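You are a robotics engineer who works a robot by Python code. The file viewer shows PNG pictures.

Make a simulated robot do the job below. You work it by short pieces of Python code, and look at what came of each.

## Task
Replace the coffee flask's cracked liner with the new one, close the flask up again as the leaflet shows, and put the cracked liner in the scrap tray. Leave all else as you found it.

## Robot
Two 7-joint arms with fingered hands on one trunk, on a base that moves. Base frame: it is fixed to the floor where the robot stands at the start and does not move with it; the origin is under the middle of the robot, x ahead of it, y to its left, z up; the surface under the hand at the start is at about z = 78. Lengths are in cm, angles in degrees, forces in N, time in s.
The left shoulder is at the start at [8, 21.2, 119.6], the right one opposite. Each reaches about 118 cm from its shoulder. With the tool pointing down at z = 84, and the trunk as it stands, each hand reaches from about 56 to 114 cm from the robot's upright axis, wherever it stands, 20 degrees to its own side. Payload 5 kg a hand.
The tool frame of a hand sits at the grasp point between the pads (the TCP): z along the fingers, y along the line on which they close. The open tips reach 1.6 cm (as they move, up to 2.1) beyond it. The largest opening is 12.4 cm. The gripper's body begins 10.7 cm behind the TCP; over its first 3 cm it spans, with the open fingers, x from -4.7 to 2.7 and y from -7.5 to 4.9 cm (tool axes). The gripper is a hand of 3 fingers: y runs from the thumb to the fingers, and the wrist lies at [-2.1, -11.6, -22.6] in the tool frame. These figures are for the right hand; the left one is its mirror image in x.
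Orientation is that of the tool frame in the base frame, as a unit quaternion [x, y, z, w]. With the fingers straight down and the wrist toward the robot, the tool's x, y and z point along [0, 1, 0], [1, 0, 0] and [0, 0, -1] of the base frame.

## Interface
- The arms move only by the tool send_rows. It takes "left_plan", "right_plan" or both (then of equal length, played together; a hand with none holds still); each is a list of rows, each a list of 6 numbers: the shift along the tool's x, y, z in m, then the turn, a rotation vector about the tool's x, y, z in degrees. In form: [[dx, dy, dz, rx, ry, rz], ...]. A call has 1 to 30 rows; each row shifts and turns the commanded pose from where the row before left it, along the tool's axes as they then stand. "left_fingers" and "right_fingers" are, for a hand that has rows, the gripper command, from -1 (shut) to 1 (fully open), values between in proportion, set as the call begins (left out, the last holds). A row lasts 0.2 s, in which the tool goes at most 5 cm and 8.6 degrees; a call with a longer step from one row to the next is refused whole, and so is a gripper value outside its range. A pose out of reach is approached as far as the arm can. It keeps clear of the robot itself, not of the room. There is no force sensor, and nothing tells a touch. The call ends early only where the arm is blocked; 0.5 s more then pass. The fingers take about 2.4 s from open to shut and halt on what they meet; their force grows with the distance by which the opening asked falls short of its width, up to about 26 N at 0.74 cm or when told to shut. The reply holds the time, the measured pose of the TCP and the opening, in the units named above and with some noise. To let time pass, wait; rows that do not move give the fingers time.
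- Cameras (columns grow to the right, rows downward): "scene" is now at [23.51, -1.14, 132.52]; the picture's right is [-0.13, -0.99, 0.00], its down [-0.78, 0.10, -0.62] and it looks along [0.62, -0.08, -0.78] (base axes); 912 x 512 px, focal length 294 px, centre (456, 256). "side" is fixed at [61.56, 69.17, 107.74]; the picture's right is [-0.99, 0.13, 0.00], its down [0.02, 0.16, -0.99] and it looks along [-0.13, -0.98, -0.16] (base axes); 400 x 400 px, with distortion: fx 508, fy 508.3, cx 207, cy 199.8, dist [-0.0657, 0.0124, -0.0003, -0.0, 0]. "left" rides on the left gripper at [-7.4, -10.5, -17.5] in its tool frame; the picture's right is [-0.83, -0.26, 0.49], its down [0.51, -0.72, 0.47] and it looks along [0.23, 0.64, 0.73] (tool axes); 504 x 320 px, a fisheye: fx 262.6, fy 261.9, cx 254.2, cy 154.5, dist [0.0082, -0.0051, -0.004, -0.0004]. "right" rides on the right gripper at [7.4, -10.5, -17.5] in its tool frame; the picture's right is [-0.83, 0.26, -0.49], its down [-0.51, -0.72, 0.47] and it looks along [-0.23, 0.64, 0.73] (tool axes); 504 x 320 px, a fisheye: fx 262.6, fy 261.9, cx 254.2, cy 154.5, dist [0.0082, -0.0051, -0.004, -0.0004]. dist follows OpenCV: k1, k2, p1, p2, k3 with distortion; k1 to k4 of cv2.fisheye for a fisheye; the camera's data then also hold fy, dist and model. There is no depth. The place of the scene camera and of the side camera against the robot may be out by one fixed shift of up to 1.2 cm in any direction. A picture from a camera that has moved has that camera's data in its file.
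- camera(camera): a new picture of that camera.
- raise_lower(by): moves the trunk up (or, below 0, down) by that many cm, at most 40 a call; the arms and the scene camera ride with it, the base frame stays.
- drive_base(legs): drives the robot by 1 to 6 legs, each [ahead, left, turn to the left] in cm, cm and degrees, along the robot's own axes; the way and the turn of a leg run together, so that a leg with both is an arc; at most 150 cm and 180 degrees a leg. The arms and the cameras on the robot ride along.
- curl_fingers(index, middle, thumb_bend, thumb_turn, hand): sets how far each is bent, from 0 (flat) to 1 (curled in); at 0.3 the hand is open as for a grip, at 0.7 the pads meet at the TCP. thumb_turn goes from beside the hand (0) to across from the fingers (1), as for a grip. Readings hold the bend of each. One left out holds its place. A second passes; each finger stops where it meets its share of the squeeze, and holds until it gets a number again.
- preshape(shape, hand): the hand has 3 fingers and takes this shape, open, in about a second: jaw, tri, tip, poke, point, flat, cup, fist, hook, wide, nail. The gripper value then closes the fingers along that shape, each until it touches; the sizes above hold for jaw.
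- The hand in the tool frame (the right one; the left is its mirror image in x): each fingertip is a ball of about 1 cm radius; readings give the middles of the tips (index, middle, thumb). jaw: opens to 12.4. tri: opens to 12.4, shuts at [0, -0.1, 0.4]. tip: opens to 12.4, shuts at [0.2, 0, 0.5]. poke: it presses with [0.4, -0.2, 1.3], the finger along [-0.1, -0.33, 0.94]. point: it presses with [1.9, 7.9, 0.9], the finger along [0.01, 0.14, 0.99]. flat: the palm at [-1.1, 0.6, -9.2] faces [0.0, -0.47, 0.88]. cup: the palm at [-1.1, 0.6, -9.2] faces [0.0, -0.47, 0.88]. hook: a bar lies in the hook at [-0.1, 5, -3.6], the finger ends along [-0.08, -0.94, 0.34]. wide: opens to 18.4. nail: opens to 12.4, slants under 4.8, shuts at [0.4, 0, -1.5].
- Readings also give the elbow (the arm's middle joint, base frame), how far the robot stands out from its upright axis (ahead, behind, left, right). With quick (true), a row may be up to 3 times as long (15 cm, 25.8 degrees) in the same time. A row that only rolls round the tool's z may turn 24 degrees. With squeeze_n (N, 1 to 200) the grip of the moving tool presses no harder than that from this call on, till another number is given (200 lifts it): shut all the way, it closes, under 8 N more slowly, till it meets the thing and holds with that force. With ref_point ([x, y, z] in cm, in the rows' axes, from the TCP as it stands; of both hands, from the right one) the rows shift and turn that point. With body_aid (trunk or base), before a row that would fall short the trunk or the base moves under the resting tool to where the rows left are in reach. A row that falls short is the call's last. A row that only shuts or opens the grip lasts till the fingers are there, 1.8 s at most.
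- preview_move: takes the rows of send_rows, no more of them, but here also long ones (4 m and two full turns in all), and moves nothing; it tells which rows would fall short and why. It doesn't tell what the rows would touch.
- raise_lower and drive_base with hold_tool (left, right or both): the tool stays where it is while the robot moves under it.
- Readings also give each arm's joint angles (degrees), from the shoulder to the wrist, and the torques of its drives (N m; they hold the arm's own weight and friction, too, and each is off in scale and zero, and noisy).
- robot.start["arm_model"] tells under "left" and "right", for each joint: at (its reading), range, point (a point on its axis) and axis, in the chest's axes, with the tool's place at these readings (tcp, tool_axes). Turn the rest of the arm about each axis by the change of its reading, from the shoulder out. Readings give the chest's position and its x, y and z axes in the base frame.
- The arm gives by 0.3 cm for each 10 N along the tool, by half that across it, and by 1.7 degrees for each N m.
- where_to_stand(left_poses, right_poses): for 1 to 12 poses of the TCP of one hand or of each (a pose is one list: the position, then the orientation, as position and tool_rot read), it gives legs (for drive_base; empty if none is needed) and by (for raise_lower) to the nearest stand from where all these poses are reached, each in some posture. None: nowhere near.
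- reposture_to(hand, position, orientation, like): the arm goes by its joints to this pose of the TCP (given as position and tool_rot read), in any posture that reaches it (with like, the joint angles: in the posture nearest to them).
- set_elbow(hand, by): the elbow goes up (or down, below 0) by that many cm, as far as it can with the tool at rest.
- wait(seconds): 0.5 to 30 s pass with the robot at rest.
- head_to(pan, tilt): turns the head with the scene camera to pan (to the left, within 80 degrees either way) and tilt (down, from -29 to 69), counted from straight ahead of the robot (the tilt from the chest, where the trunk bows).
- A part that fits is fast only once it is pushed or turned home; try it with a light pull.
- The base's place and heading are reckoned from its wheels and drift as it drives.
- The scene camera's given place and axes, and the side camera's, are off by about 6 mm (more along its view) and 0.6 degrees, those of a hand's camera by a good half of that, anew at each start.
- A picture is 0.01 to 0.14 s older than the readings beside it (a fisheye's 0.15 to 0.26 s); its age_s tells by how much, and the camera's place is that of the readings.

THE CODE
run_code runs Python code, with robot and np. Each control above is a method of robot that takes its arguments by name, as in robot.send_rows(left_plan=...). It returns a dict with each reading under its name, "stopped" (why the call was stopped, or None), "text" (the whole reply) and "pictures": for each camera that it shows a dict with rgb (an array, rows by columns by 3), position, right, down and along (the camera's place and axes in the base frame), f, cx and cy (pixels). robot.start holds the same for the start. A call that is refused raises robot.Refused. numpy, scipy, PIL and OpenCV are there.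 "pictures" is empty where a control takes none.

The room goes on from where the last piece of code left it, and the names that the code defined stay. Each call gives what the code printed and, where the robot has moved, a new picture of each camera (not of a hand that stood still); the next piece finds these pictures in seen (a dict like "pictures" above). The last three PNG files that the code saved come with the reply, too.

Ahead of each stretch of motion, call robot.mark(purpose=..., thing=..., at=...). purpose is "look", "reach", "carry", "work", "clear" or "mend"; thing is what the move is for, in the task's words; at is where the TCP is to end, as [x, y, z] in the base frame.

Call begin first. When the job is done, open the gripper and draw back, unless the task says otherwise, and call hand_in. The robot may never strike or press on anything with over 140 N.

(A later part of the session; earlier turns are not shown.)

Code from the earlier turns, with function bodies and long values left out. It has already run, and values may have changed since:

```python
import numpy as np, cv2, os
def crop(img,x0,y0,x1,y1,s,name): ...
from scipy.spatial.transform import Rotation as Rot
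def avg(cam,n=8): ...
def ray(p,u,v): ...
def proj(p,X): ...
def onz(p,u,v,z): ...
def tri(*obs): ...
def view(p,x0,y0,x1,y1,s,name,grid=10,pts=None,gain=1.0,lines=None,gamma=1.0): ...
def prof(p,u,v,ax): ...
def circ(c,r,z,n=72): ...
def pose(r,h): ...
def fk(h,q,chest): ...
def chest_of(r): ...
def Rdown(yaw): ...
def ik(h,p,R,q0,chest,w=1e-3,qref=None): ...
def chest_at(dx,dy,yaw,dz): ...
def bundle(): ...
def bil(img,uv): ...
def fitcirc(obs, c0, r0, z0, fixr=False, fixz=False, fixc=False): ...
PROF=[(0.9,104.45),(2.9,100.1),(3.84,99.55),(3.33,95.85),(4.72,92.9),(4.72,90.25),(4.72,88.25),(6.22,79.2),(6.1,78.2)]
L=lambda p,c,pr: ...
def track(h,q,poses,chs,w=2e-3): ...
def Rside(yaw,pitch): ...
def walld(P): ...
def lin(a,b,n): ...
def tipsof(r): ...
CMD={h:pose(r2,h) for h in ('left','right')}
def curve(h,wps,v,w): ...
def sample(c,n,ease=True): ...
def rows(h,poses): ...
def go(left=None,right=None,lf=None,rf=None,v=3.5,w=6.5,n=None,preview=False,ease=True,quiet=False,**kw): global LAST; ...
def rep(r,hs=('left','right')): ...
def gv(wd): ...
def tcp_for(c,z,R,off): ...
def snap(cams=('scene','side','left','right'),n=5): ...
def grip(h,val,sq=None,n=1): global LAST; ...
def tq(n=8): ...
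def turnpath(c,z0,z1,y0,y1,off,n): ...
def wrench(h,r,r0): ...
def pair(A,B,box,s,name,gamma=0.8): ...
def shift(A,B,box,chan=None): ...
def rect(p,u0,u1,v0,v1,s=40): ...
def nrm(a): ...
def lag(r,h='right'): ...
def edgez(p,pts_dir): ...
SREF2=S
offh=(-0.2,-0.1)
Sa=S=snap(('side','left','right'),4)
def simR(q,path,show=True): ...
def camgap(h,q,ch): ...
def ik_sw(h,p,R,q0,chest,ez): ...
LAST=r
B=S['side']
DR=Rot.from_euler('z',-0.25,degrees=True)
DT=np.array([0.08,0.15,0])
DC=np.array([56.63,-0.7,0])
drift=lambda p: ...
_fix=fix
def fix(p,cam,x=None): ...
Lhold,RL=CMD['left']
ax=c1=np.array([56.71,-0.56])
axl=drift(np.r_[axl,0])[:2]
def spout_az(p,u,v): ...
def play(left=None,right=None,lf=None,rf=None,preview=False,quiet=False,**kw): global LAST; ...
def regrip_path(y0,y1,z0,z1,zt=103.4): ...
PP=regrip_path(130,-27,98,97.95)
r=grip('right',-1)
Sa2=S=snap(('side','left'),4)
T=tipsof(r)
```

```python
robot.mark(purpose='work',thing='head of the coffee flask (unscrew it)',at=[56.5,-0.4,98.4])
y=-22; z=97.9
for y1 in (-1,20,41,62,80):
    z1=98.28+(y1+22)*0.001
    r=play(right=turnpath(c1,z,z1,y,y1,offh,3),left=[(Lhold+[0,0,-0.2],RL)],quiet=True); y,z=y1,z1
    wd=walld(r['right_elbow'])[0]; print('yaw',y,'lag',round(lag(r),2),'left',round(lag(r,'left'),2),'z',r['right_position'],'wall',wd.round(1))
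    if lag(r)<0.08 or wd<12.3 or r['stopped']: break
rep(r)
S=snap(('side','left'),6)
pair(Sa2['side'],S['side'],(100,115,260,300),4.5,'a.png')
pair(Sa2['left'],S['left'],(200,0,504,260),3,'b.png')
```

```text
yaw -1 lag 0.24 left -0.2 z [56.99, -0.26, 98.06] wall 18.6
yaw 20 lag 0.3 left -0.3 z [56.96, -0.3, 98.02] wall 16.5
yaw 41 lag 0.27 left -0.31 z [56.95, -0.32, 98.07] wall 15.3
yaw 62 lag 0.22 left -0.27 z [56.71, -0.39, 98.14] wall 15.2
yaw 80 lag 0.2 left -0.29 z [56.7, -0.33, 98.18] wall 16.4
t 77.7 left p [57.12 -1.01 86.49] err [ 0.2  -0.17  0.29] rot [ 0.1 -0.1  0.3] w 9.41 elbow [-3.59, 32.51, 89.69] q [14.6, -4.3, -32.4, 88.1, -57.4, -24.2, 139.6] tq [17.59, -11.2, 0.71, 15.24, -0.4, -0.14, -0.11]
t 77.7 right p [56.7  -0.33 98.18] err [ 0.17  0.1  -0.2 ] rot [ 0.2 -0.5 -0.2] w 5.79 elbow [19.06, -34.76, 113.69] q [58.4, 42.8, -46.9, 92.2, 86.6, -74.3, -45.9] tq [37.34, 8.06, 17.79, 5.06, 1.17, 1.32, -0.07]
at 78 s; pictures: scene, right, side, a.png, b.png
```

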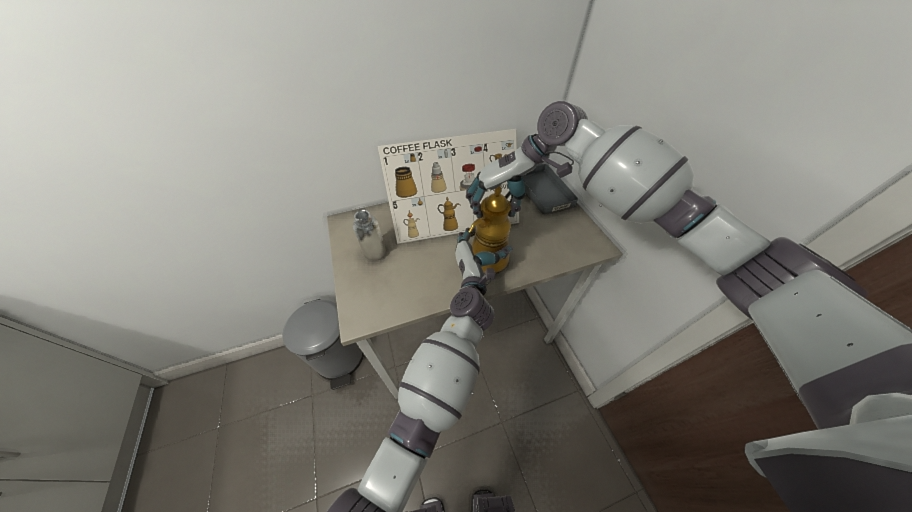

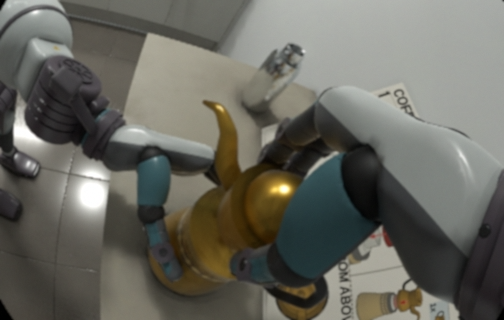

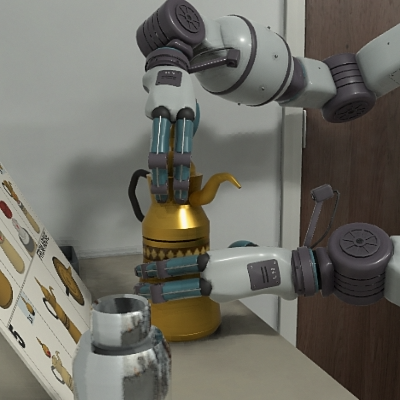

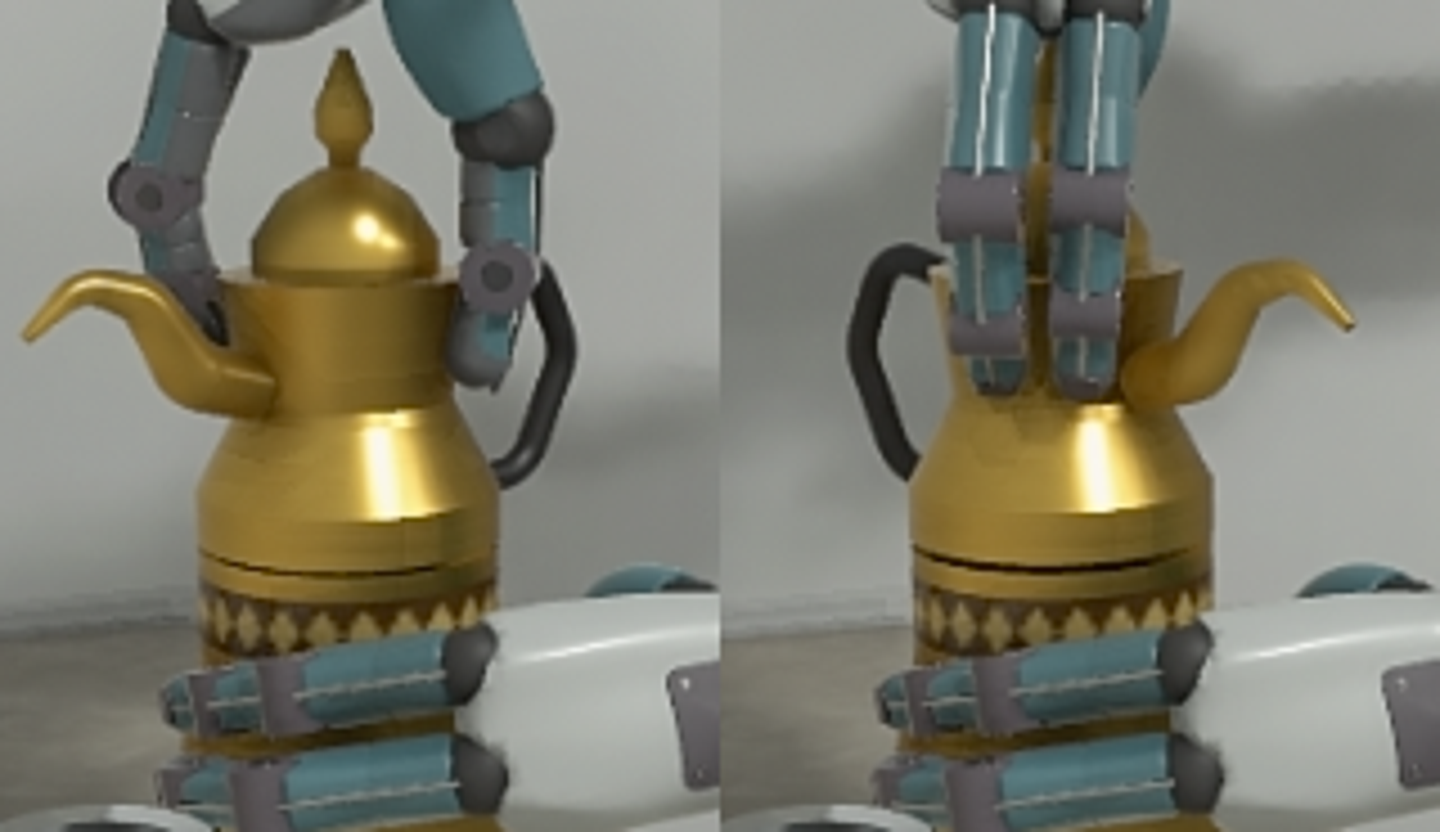

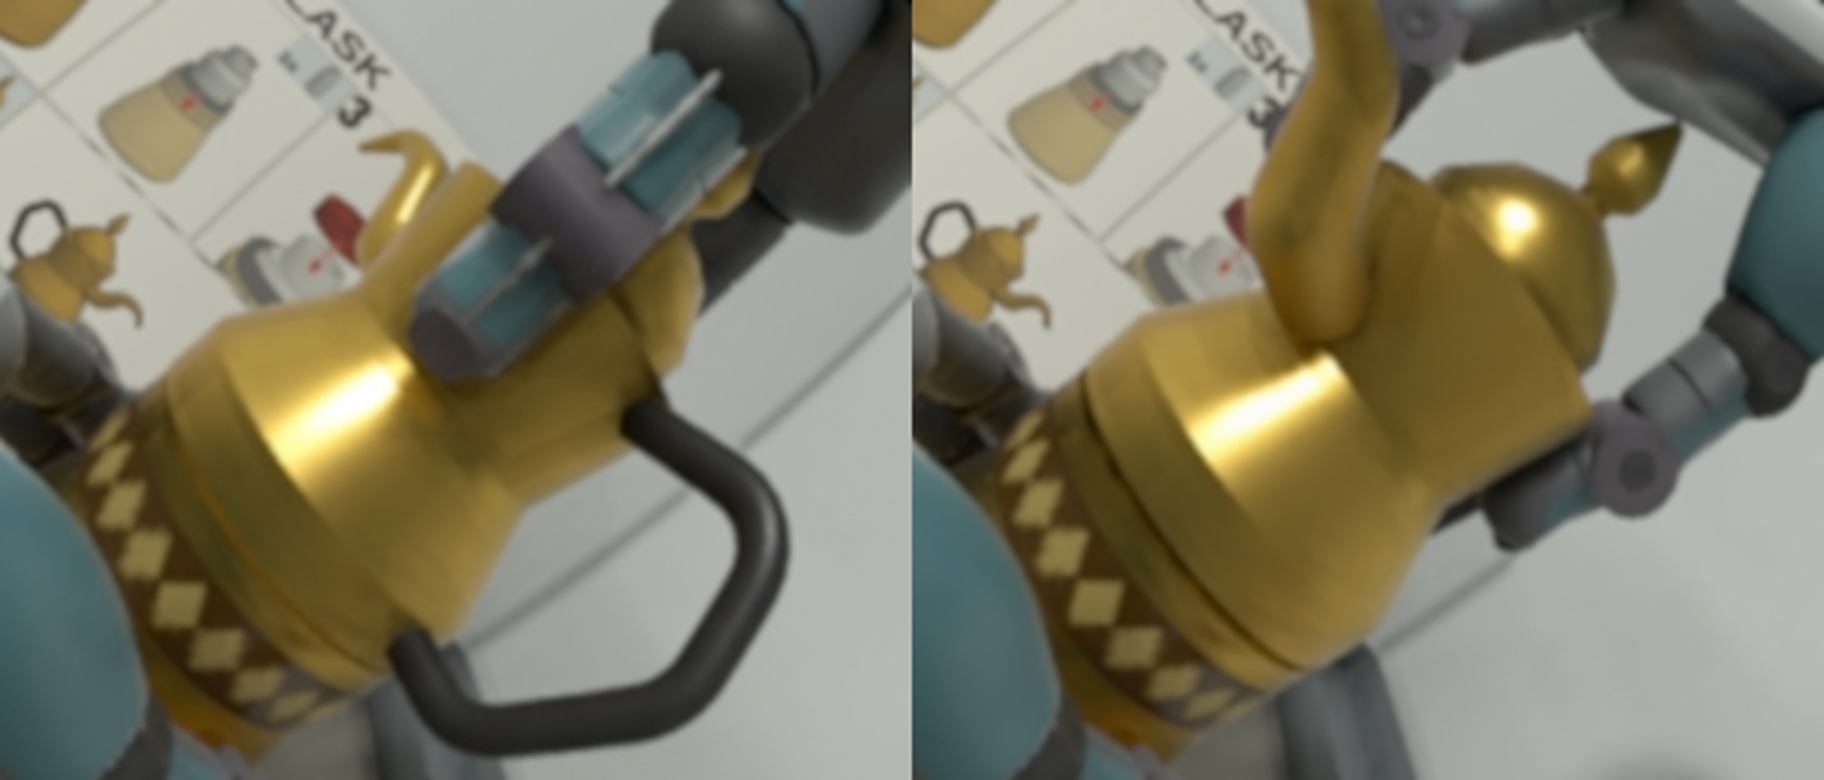

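```python
print('spout',spout_az(S['side'],240.3,187.2))
robot.mark(purpose='work',thing='head of the coffee flask (unscrew it)',at=[56.5,-0.4,98.4])
def rollpath(y0,y1,z0,z1,step=7.5):
    n=int(np.ceil(abs(y1-y0)/step)); return turnpath(c1,z0,z1,y0,y1,offh,n)
def fastroll(y0,y1,z):
    s=np.sign(y1-y0); p=np.r_[c1,z]; P=[(p,Rdown(y0+s*6))]
    n=int(np.ceil((abs(y1-y0)-12)/17))
    for y in np.linspace(y0+s*6,y1-s*6,n+1)[1:]: P.append((p,Rdown(y)))
    P.append((tcp_for(c1,z,Rdown(y1),offh),Rdown(y1))); return P
r=play(right=[(tcp_for(c1,98.05,Rdown(80),offh),Rdown(80))],left=[(Lhold,RL)],rf=gv(9),quiet=True)
r=play(right=[CMD['right']],quiet=True); print(r['right_width'])
r=play(right=fastroll(80,4,98.0))
r=grip('right',-1)
y=4; z=98.0
for y1 in (25,46,66,84):
    z1=98.38+(y1-4)*0.001
    r=play(right=turnpath(c1,z,z1,y,y1,offh,3),left=[(Lhold+[0,0,-0.2],RL)],quiet=True); y,z=y1,z1
    wd=walld(r['right_elbow'])[0]; print('yaw',y,'lag',round(lag(r),2),'left',round(lag(r,'left'),2),'z',r['right_position'],'wall',wd.round(1))
    if lag(r)<0.08 or wd<12.3 or r['stopped']: break
rep(r); print(camgap('right',r['right_joint angles'],chest_of(r)))
S=snap(('side','left'),6)
pair(Sa2['side'],S['side'],(100,115,260,300),4.5,'a.png')
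pair(Sa2['left'],S['left'],(200,0,504,260),3,'b.png')
```

```text
spout (np.float64(132.25), np.float64(3.353322118973043))
8.96
t 81.0 right p [56.93 -0.35 98.06] err [0.13 0.   0.06] rot [ 0.2 -0.2 -0.3] w 8.95 elbow [15.53, -34.11, 109.61] q [49.8, 41.6, -44.8, 111.3, 32.0, -80.4, 44.5] tq [28.63, 5.9, 14.17, 6.04, -0.69, 1.16, -0.19]
t 82.5 right p [57.07 -0.32 98.01] err [0.27 0.03 0.01] rot [ 0.  -0.2 -0.2] w 6.47 elbow [15.79, -33.97, 109.37] q [49.8, 41.6, -44.8, 111.2, 32.0, -80.4, 44.4] tq [27.08, 6.15, 13.37, 4.98, -0.45, 0.97, -0.11]
[[0.89, 3.93, 0.5], [-1.57, 3.88, 0.5], [-0.05, -4.79, 0.37]] [0.51, 0.52, 0.47, 0.99]
yaw 25 lag 0.33 left -0.17 z [56.94, -0.38, 98.07] wall 15.5
yaw 46 lag 0.12 left -0.2 z [56.84, -0.41, 98.3] wall 14.7
yaw 66 lag 0.14 left -0.18 z [56.62, -0.37, 98.3] wall 15.3
yaw 84 lag 0.13 left -0.15 z [56.62, -0.39, 98.33] wall 16.3
t 86.6 left p [57.16 -1.06 86.35] err [ 0.24 -0.22  0.15] rot [0.  0.2 0.1] w 9.36 elbow [-2.58, 33.95, 89.37] q [15.7, -2.5, -34.8, 88.0, -57.6, -26.1, 142.6] tq [15.85, -10.16, 0.65, 13.49, -0.45, -0.5, -0.28]
t 86.6 right p [56.62 -0.39 98.33] err [ 0.1   0.05 -0.13] rot [ 0.2 -0.2 -0.1] w 5.91 elbow [19.8, -34.67, 114.63] q [60.0, 42.7, -48.9, 90.6, 89.4, -75.4, -50.4] tq [39.59, 7.42, 19.56, 5.96, 1.7, 1.63, -0.03]
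(8.0, 7.3)
at 87 s; pictures: scene, right, side, a.png, b.png
```

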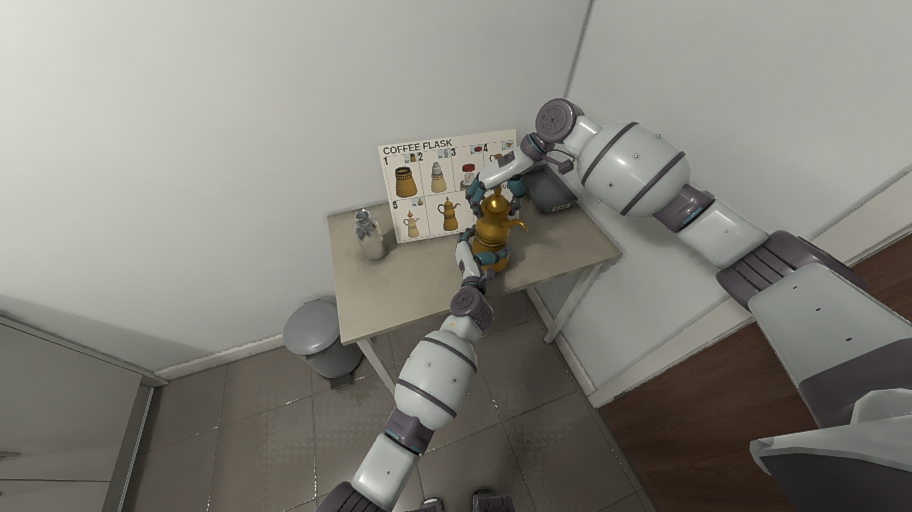

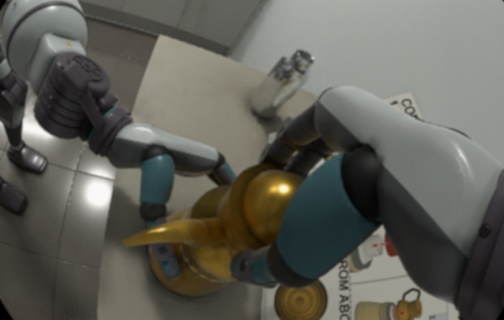

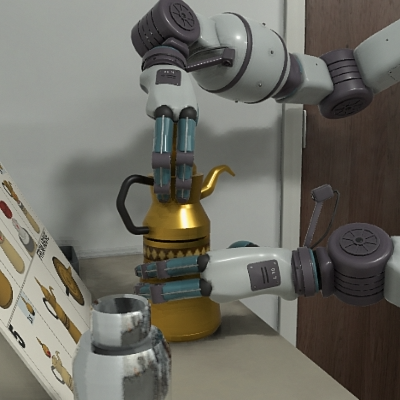

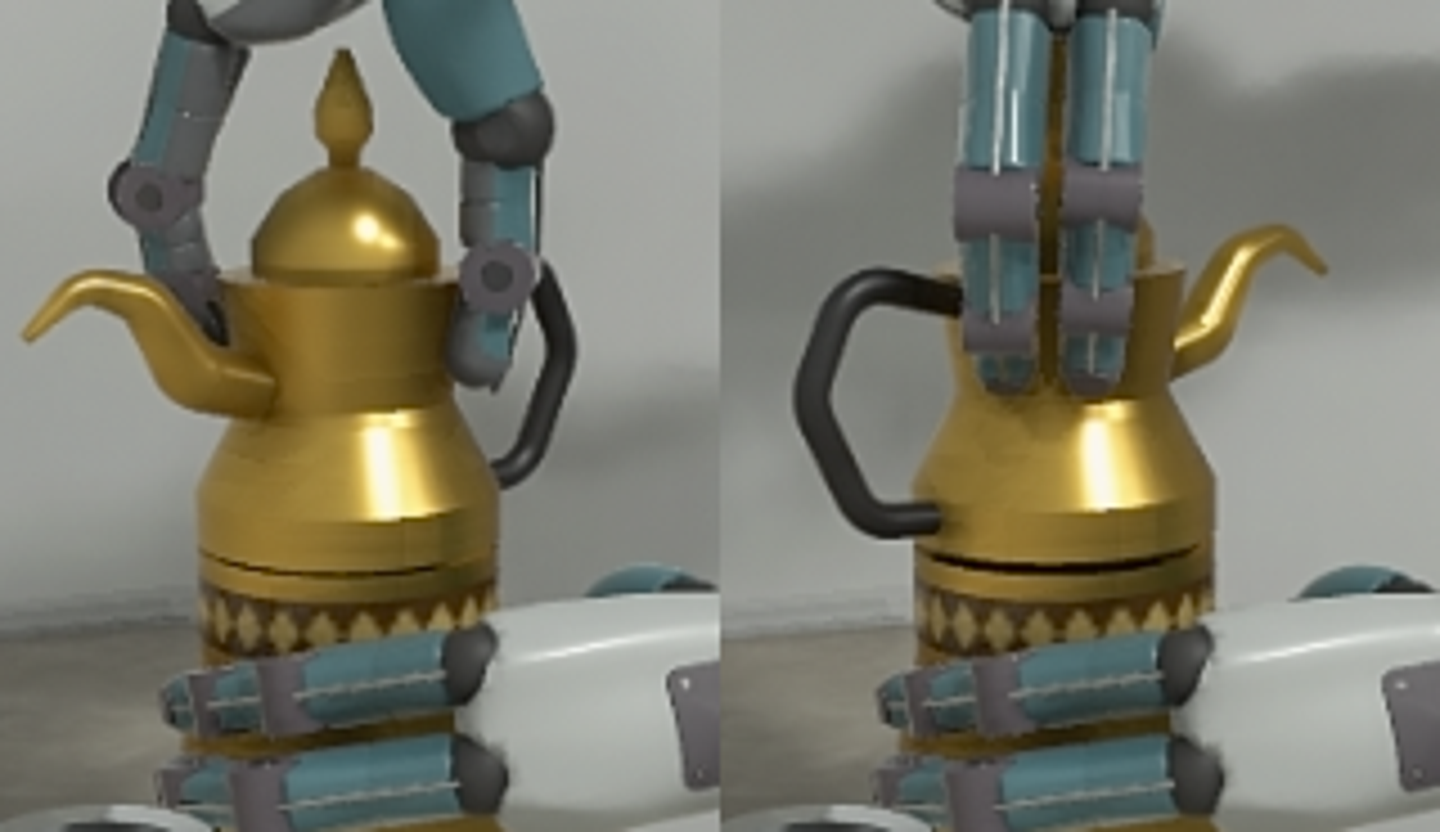

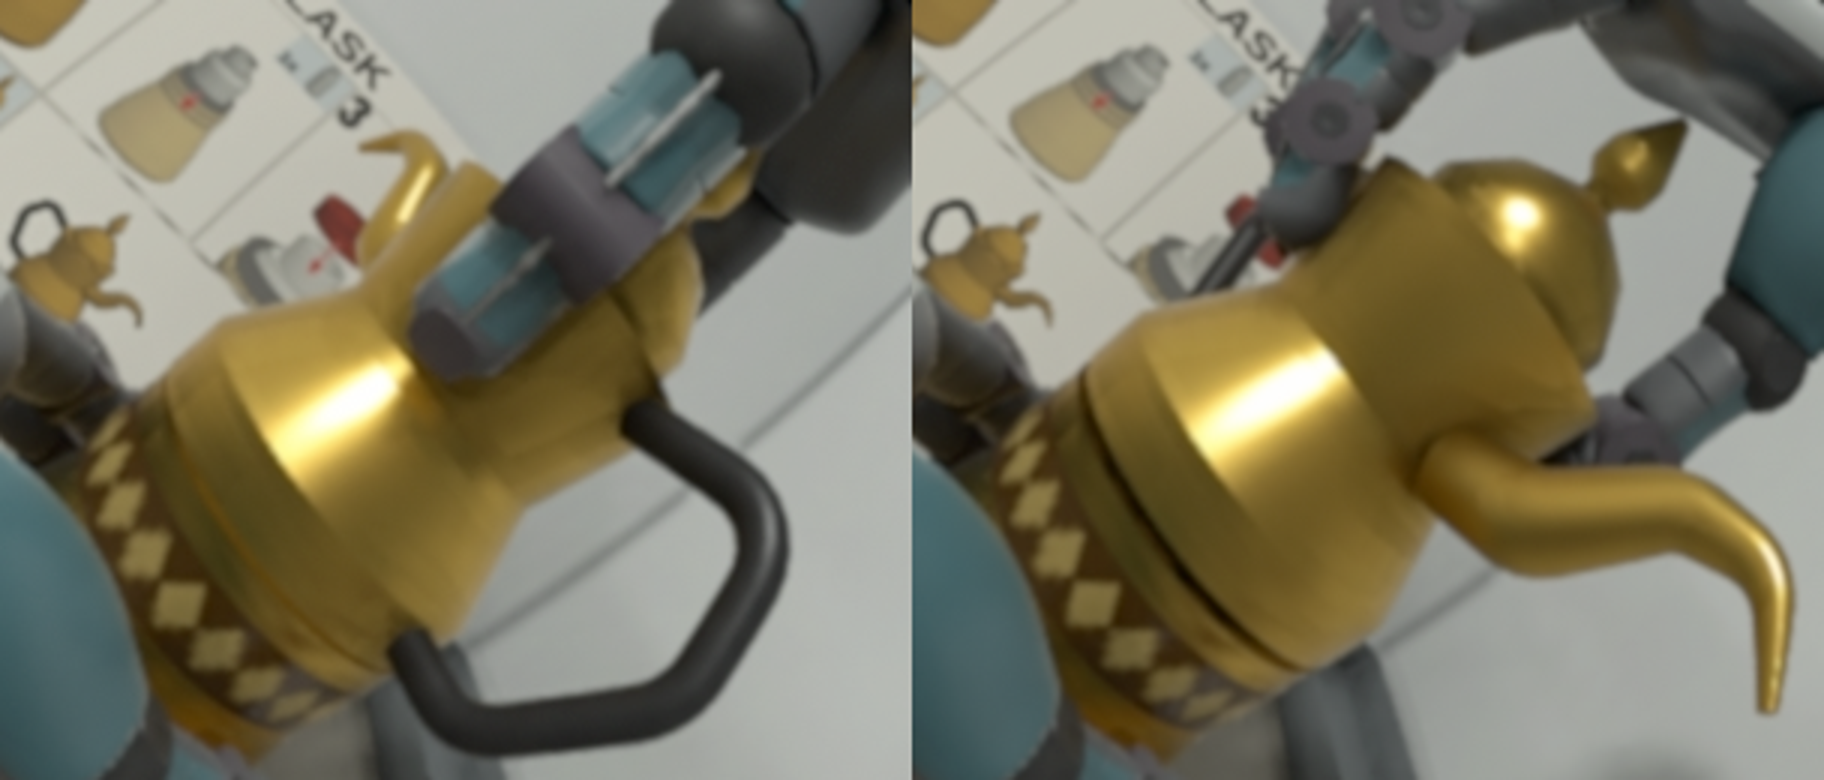

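```python
r=play(right=[(tcp_for(c1,98.2,Rdown(84),offh),Rdown(84))],left=[(Lhold,RL)],rf=gv(9.3),quiet=True)
r=play(right=[CMD['right']],quiet=True); print(r['right_width'])
def regrip_path(y0,y1,z0,z1,zt=102.6):
    s=np.sign(y1-y0); P=[]
    for dy,f in ((0,.2),(2,.65),(7,1)):
        R=Rdown(y0+s*dy); P.append((tcp_for(c1,z0+(zt-z0)*f,R,offh),R))
    ya,yb=y0+s*7,y1-s*9; n=int(np.ceil(abs(yb-ya)/16)); p=np.r_[c1,zt]; P[-1]=(p,P[-1][1])
    for y in np.linspace(ya,yb,n+1)[1:]: P.append((p,Rdown(y)))
    for dy,f in ((2,.85),(0,.45),(0,.1),(0,0)):
        R=Rdown(y1-s*dy); P.append((tcp_for(c1,z1+(zt-z1)*f,R,offh),R))
    return P
r=play(right=regrip_path(84,-20,98.2,98.1))
r=grip('right',-1,n=3)
Sa3=snap(('side','left'),4)
y=-20; z=98.1
for y1 in (0,20,40,60,80):
    z1=98.5+(y1+20)*0.001
    r=play(right=turnpath(c1,z,z1,y,y1,offh,3),left=[(Lhold+[0,0,-0.15],RL)],quiet=True); y,z=y1,z1
    wd=walld(r['right_elbow'])[0]; print('yaw',y,'lag',round(lag(r),2),'left',round(lag(r,'left'),2),'z',r['right_position'],'wall',wd.round(1))
    if lag(r)<0.08 or wd<12.3 or r['stopped']: break
rep(r)
S=snap(('side','left'),6)
pair(Sa3['side'],S['side'],(100,115,260,300),4.5,'a.png')
pair(Sa3['left'],S['left'],(200,0,504,260),3,'b.png')
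```

```text
9.56
t 91.1 right p [56.84 -0.38 98.18] err [-0.03  0.03  0.08] rot [-0.2 -0.1 -0.2] w 9.52 elbow [18.31, -31.34, 109.42] q [52.9, 38.1, -49.3, 111.2, 22.2, -95.2, 67.5] tq [29.47, 4.42, 13.55, 5.21, -0.98, 0.63, 0.01]
t 93.8 right p [56.94 -0.38 98.24] err [0.07 0.03 0.14] rot [-0.2  0.   0. ] w 5.96 elbow [18.46, -31.48, 109.51] q [52.9, 38.1, -49.3, 111.1, 22.3, -95.1, 67.4] tq [31.25, 5.2, 14.73, 5.37, -1.58, 0.98, -0.12]
[[0.82, 3.83, 0.54], [-1.56, 3.78, 0.5], [0.01, -4.41, 0.4]] [0.52, 0.52, 0.5, 1.0]
yaw 0 lag 0.25 left -0.12 z [56.93, -0.4, 98.27] wall 16.8
yaw 20 lag 0.23 left -0.11 z [56.88, -0.38, 98.31] wall 14.7
yaw 40 lag 0.21 left -0.05 z [56.9, -0.37, 98.35] wall 13.9
yaw 60 lag 0.18 left -0.07 z [56.87, -0.38, 98.4] wall 14.3
yaw 80 lag 0.17 left -0.07 z [56.86, -0.41, 98.43] wall 15.3
t 99.0 left p [57.33 -0.99 86.32] err [ 0.41 -0.15  0.07] rot [-0.   0.1  0.2] w 9.36 elbow [-1.85, 35.22, 89.55] q [16.9, -1.1, -36.6, 88.1, -57.4, -27.7, 144.4] tq [16.35, -10.71, 0.69, 14.09, -0.48, 0.0, -0.25]
t 99.0 right p [56.86 -0.41 98.43] err [ 0.33  0.02 -0.17] rot [-0.1 -0.2 -0.1] w 5.85 elbow [19.72, -35.7, 116.19] q [62.5, 44.7, -53.2, 91.9, 89.7, -71.2, -45.6] tq [40.43, 7.4, 19.83, 5.35, 1.47, 1.89, -0.12]
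at 99 s; pictures: scene, right, side, a.png, b.png
```

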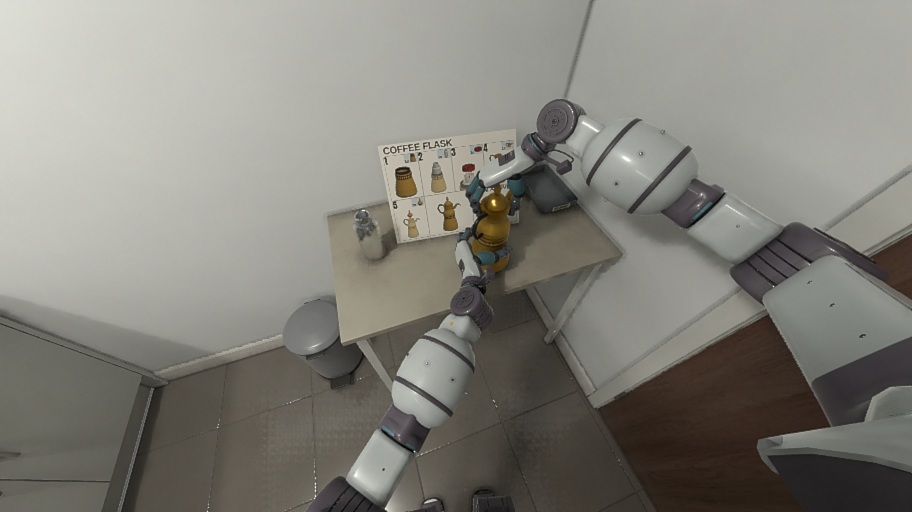

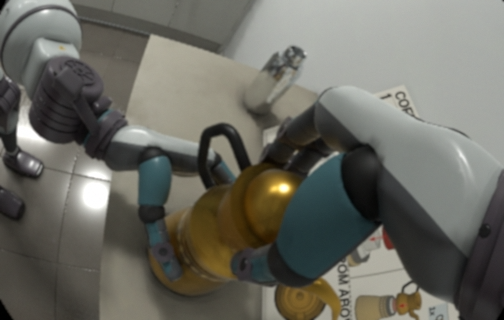

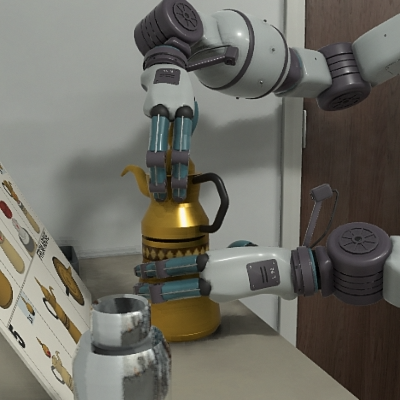

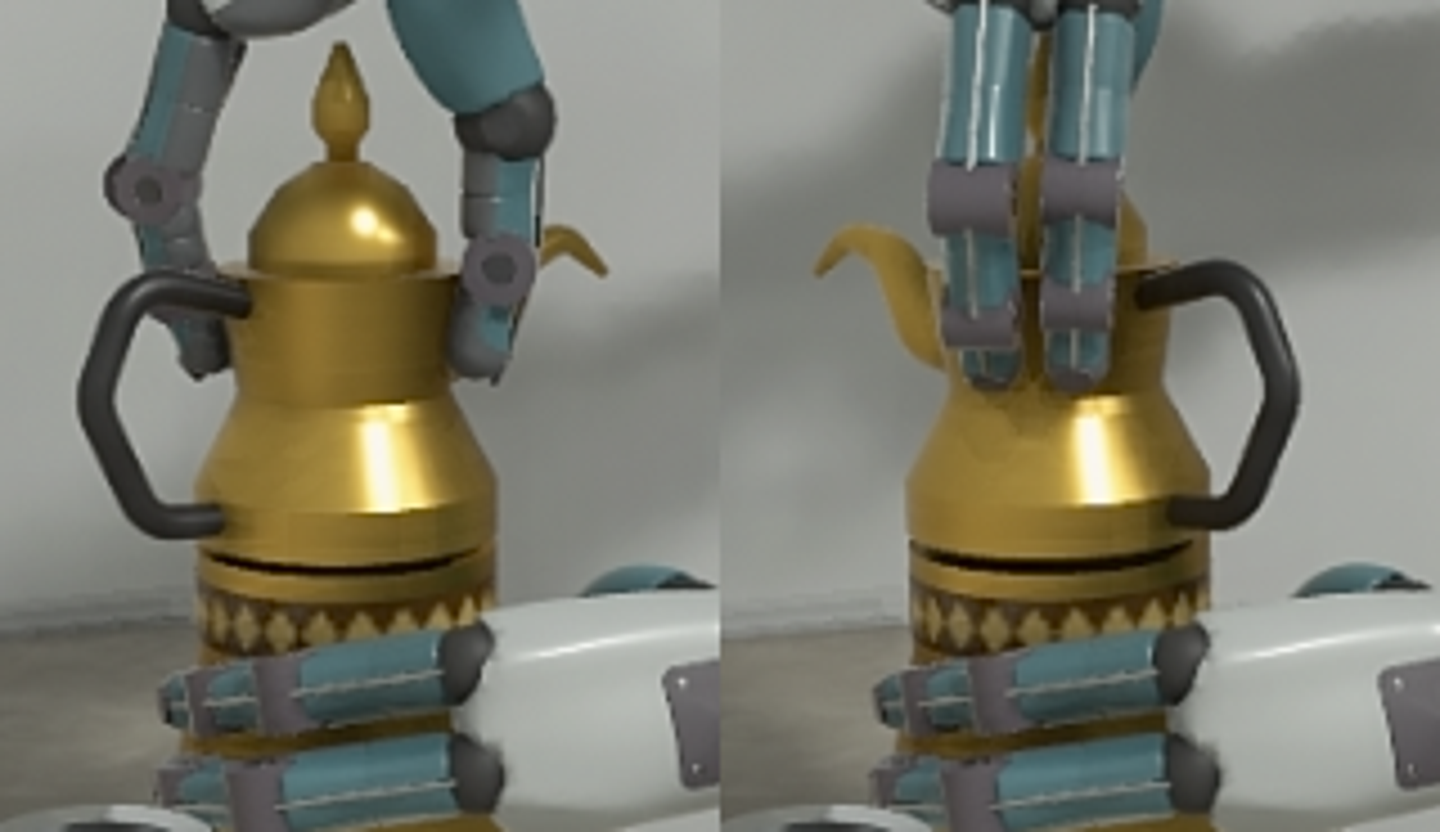

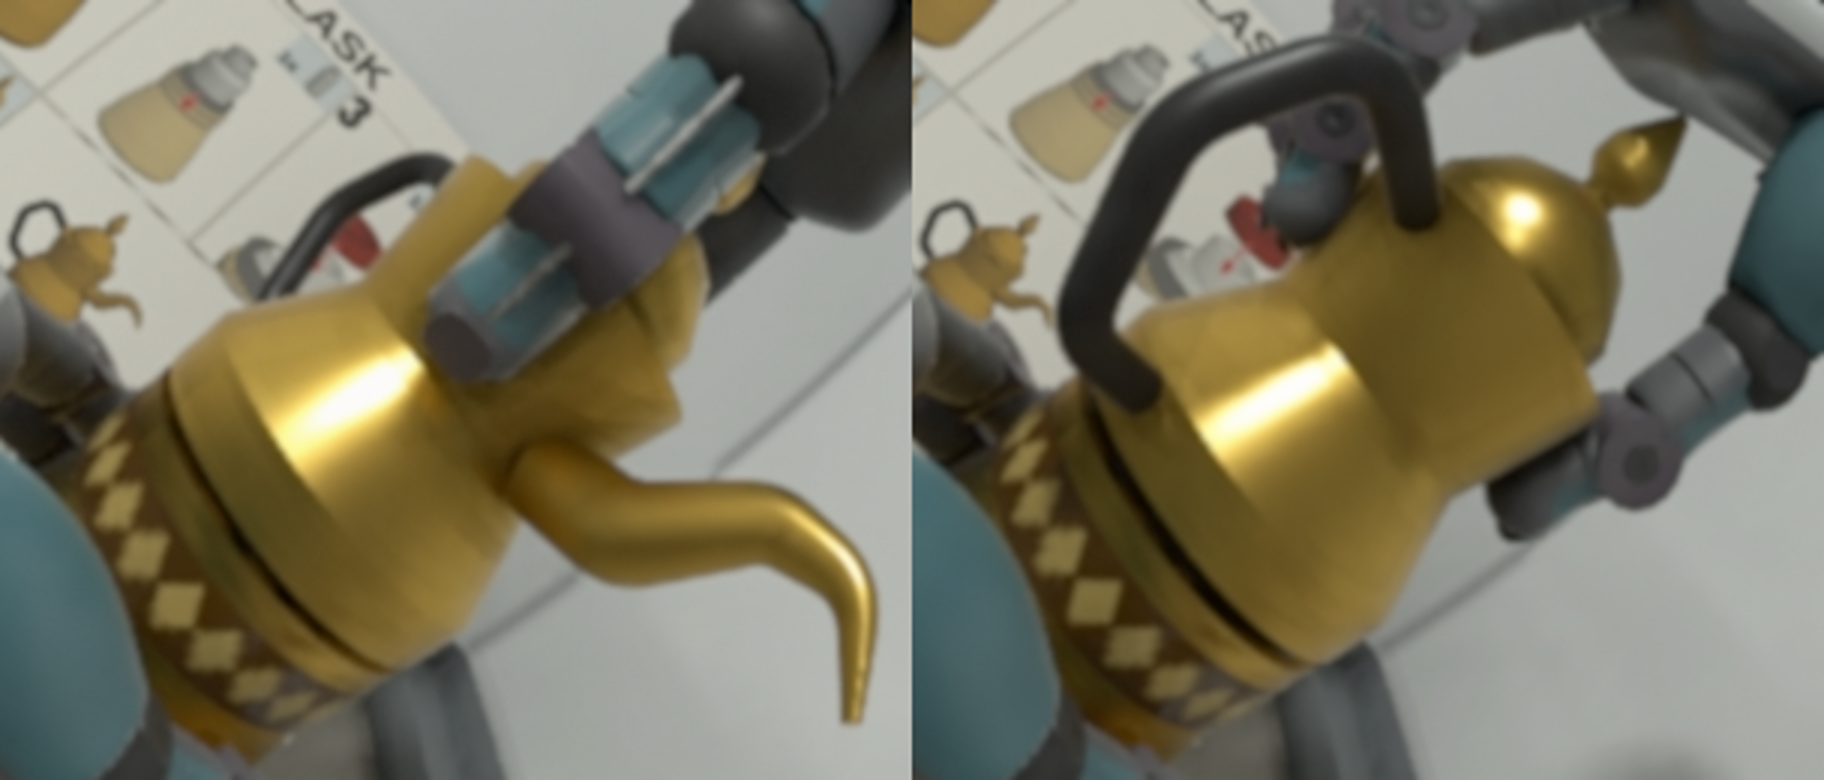

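```python
Lhold=Lhold+[-0.22,0.08,0]
HEAD=409.0; YAW=80
def zg(): return 97.85+HEAD/360*0.3
def unscrew(y0,y1,lift):
    global HEAD,YAW
    r=play(right=[(tcp_for(c1,zg(),Rdown(YAW),offh),Rdown(YAW))]*2,left=[(Lhold,RL)],rf=gv(9.2),quiet=True)
    if r['right_width']<8.6: r=play(right=[CMD['right']],quiet=True)
    r=play(right=regrip_path(YAW,y0,zg(),zg(),102.8) if lift else fastroll(YAW,y0,zg()),quiet=True)
    r=play(right=[CMD['right']]*3,rf=-1,quiet=True); print('grip',r['right_width'],'lag0',round(lag(r),2))
    l0=lag(r); YAW=y0; z=zg()
    n=int(np.ceil((y1-y0)/22.5))
    for y in np.linspace(y0,y1,n+1)[1:]:
        HEAD+=y-YAW; z1=zg()+0.42
        r=play(right=turnpath(c1,z,z1,YAW,y,offh,3),quiet=True); YAW,z=y,z1
        wd=walld(r['right_elbow'])[0]; print('yaw',round(y),'head',round(HEAD),'lag',round(lag(r)-l0,2),'z',r['right_position'],'left',r['left_position'],'wall',wd.round(1))
        if lag(r)-l0<0.14 or wd<12.3 or r['stopped']: return True
    return False
if not unscrew(3,84,False): unscrew(-18,81,True)
rep(LAST)
S=snap(('side','left'),6)
pair(Sa3['side'],S['side'],(100,115,260,300),4.5,'a.png')
pair(Sa3['left'],S['left'],(200,0,504,260),3,'b.png')
```

```text
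grip 5.91 lag0 -0.12
yaw 23 head 429 lag 0.27 z [56.86, -0.35, 98.48] left [56.93, -0.85, 86.58] wall 13.9
yaw 44 head 450 lag 0.24 z [56.9, -0.36, 98.52] left [56.92, -0.87, 86.57] wall 13.5
yaw 64 head 470 lag 0.19 z [56.8, -0.22, 98.59] left [56.93, -1.02, 86.49] wall 14.1
yaw 84 head 490 lag 0.25 z [56.94, -0.22, 98.55] left [56.93, -1.04, 86.48] wall 15.4
grip 5.83 lag0 -0.25
yaw 2 head 510 lag 0.33 z [57.12, -0.31, 98.62] left [56.8, -0.93, 86.53] wall 15.1
yaw 22 head 530 lag 0.36 z [56.99, -0.08, 98.6] left [56.82, -0.95, 86.55] wall 13.3
yaw 41 head 549 lag 0.26 z [56.85, -0.19, 98.72] left [56.81, -0.95, 86.62] wall 12.7
yaw 61 head 569 lag 0.28 z [56.86, -0.12, 98.72] left [56.85, -0.96, 86.62] wall 12.8
yaw 81 head 589 lag 0.25 z [56.6, -0.28, 98.76] left [56.92, -1.03, 86.6] wall 14.3
t 121.2 left p [56.92 -1.03 86.6 ] err [ 0.22 -0.27  0.2 ] rot [ 0.1 -0.   0.1] w 9.02 elbow [-2.21, 35.18, 89.39] q [16.6, -1.1, -36.6, 88.5, -57.2, -27.9, 144.0] tq [17.51, -9.44, 2.13, 15.09, -0.69, -0.29, -0.06]
t 121.2 right p [56.6  -0.28 98.76] err [ 0.07  0.15 -0.  ] rot [ 0.6 -0.2 -0.4] w 5.71 elbow [19.93, -36.67, 117.92] q [65.3, 46.1, -57.4, 91.9, 93.0, -68.9, -46.5] tq [38.01, 7.86, 19.27, 2.39, 0.21, 1.17, -0.42]
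at 121 s; pictures: scene, right, left, side, a.png, b.png
```

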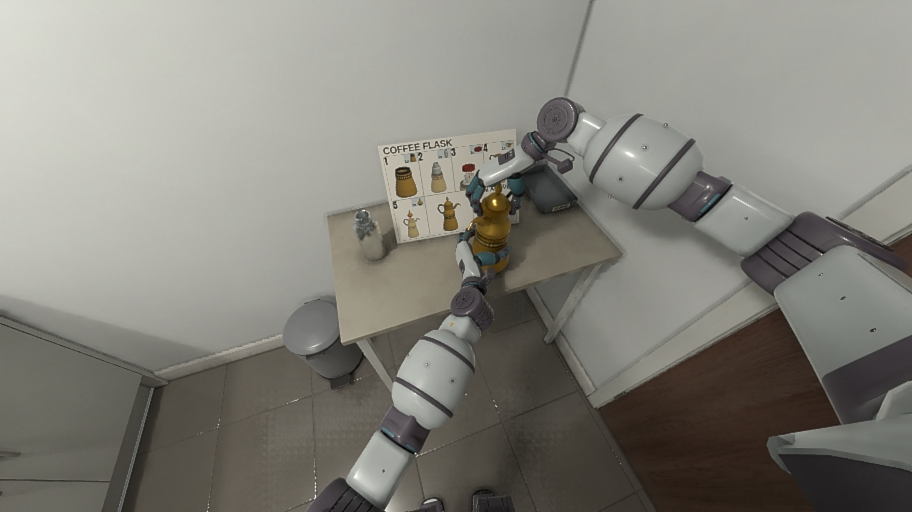

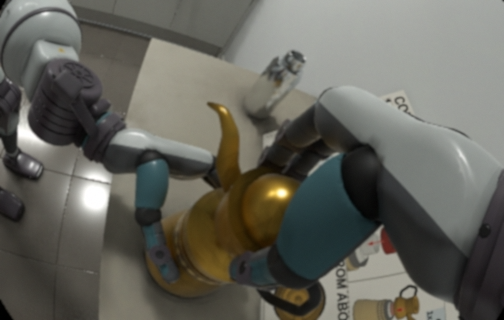

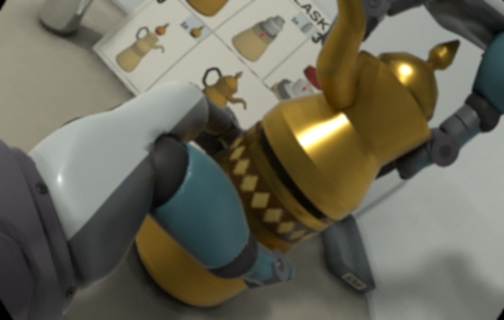

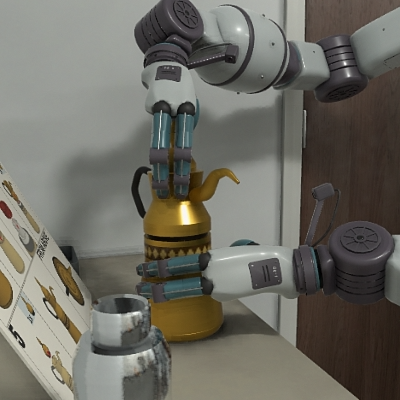

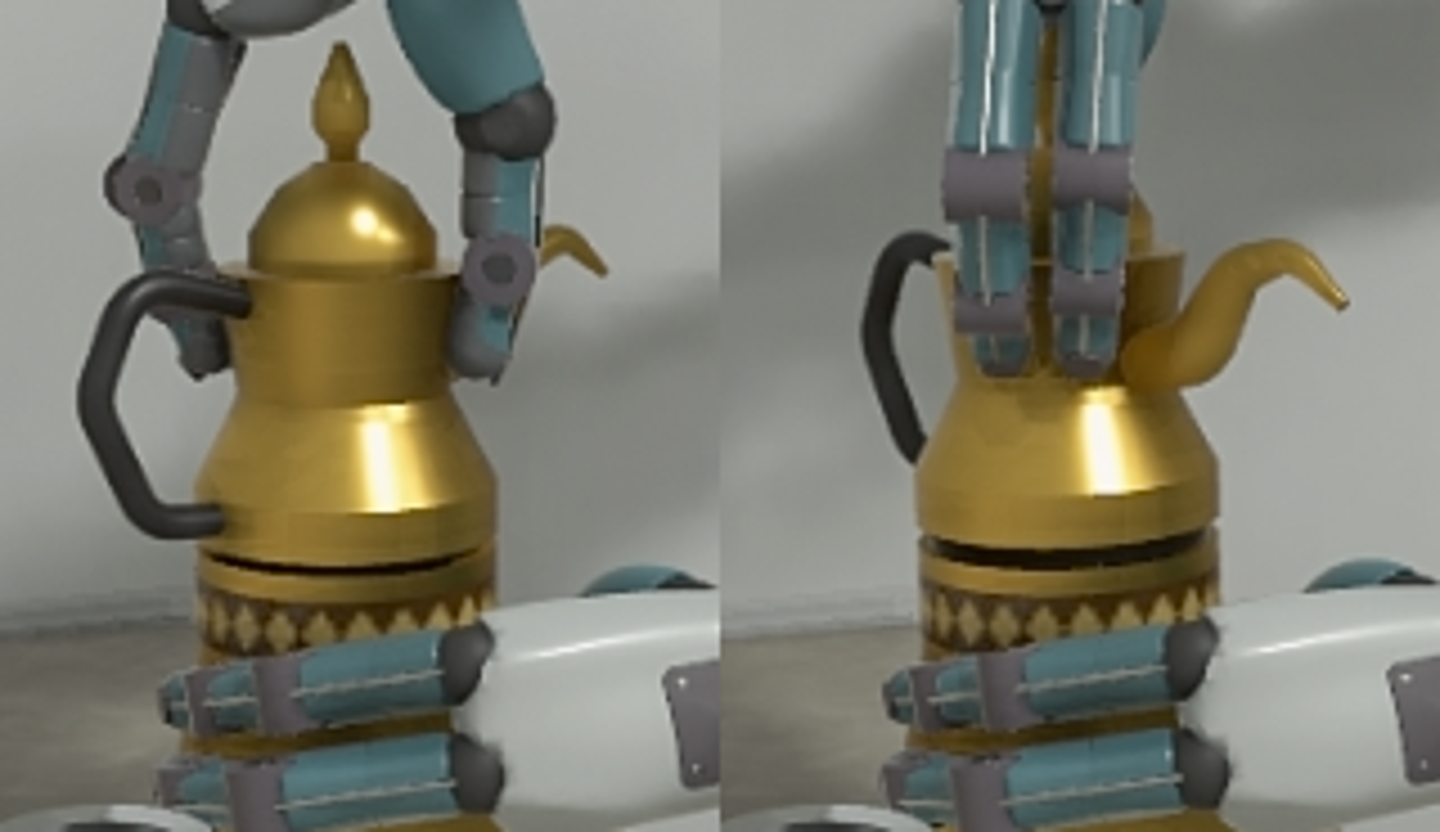

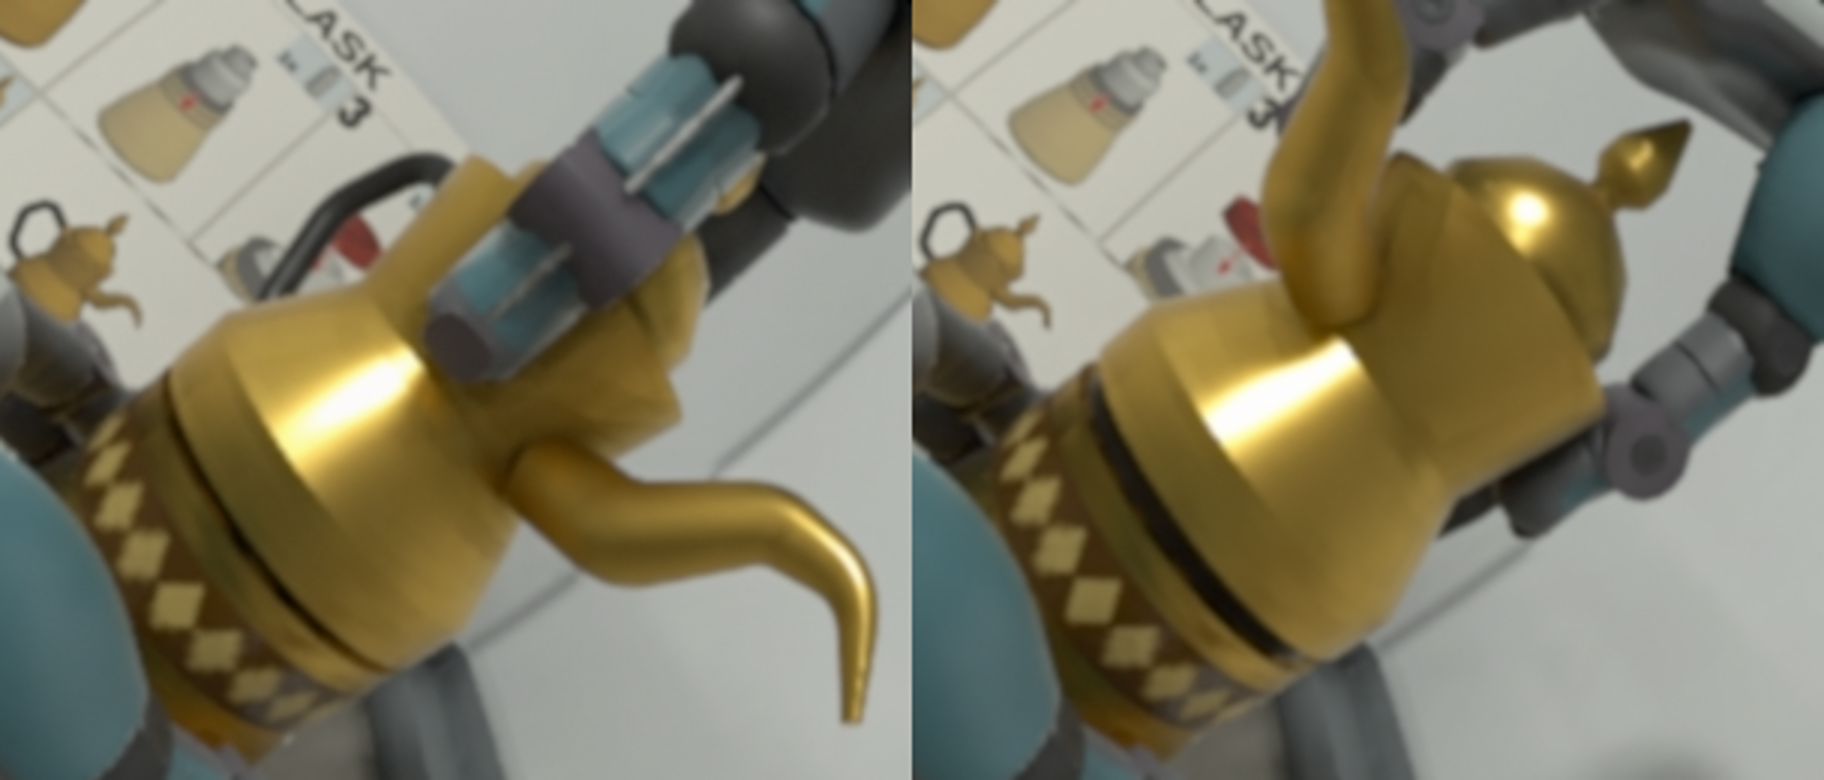

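```python
B=S['side'];print('band',shift(SREF2['side'],B,(150,249,190,257),1),'base',shift(SREF2['side'],B,(185,315,225,345)))
print(spout_az(B,238,182.5), LAST['left_fingertips'])
view(B,90,110,290,350,5,'a.png',lines=L(B,ax,PROF),gamma=0.7)
view(S['left'],220,100,350,250,8,'b.png',gamma=0.55,grid=0)
```

```text
band [ 0.36 -1.03] base [ 0.09 -0.07]
(np.float64(-152.75000000000003), np.float64(4.841530438129651)) [[-0.93, 5.35, 0.48], [1.48, 5.92, 0.49], [-0.07, -5.46, 0.42]]
at 121 s; pictures: a.png, b.png
```

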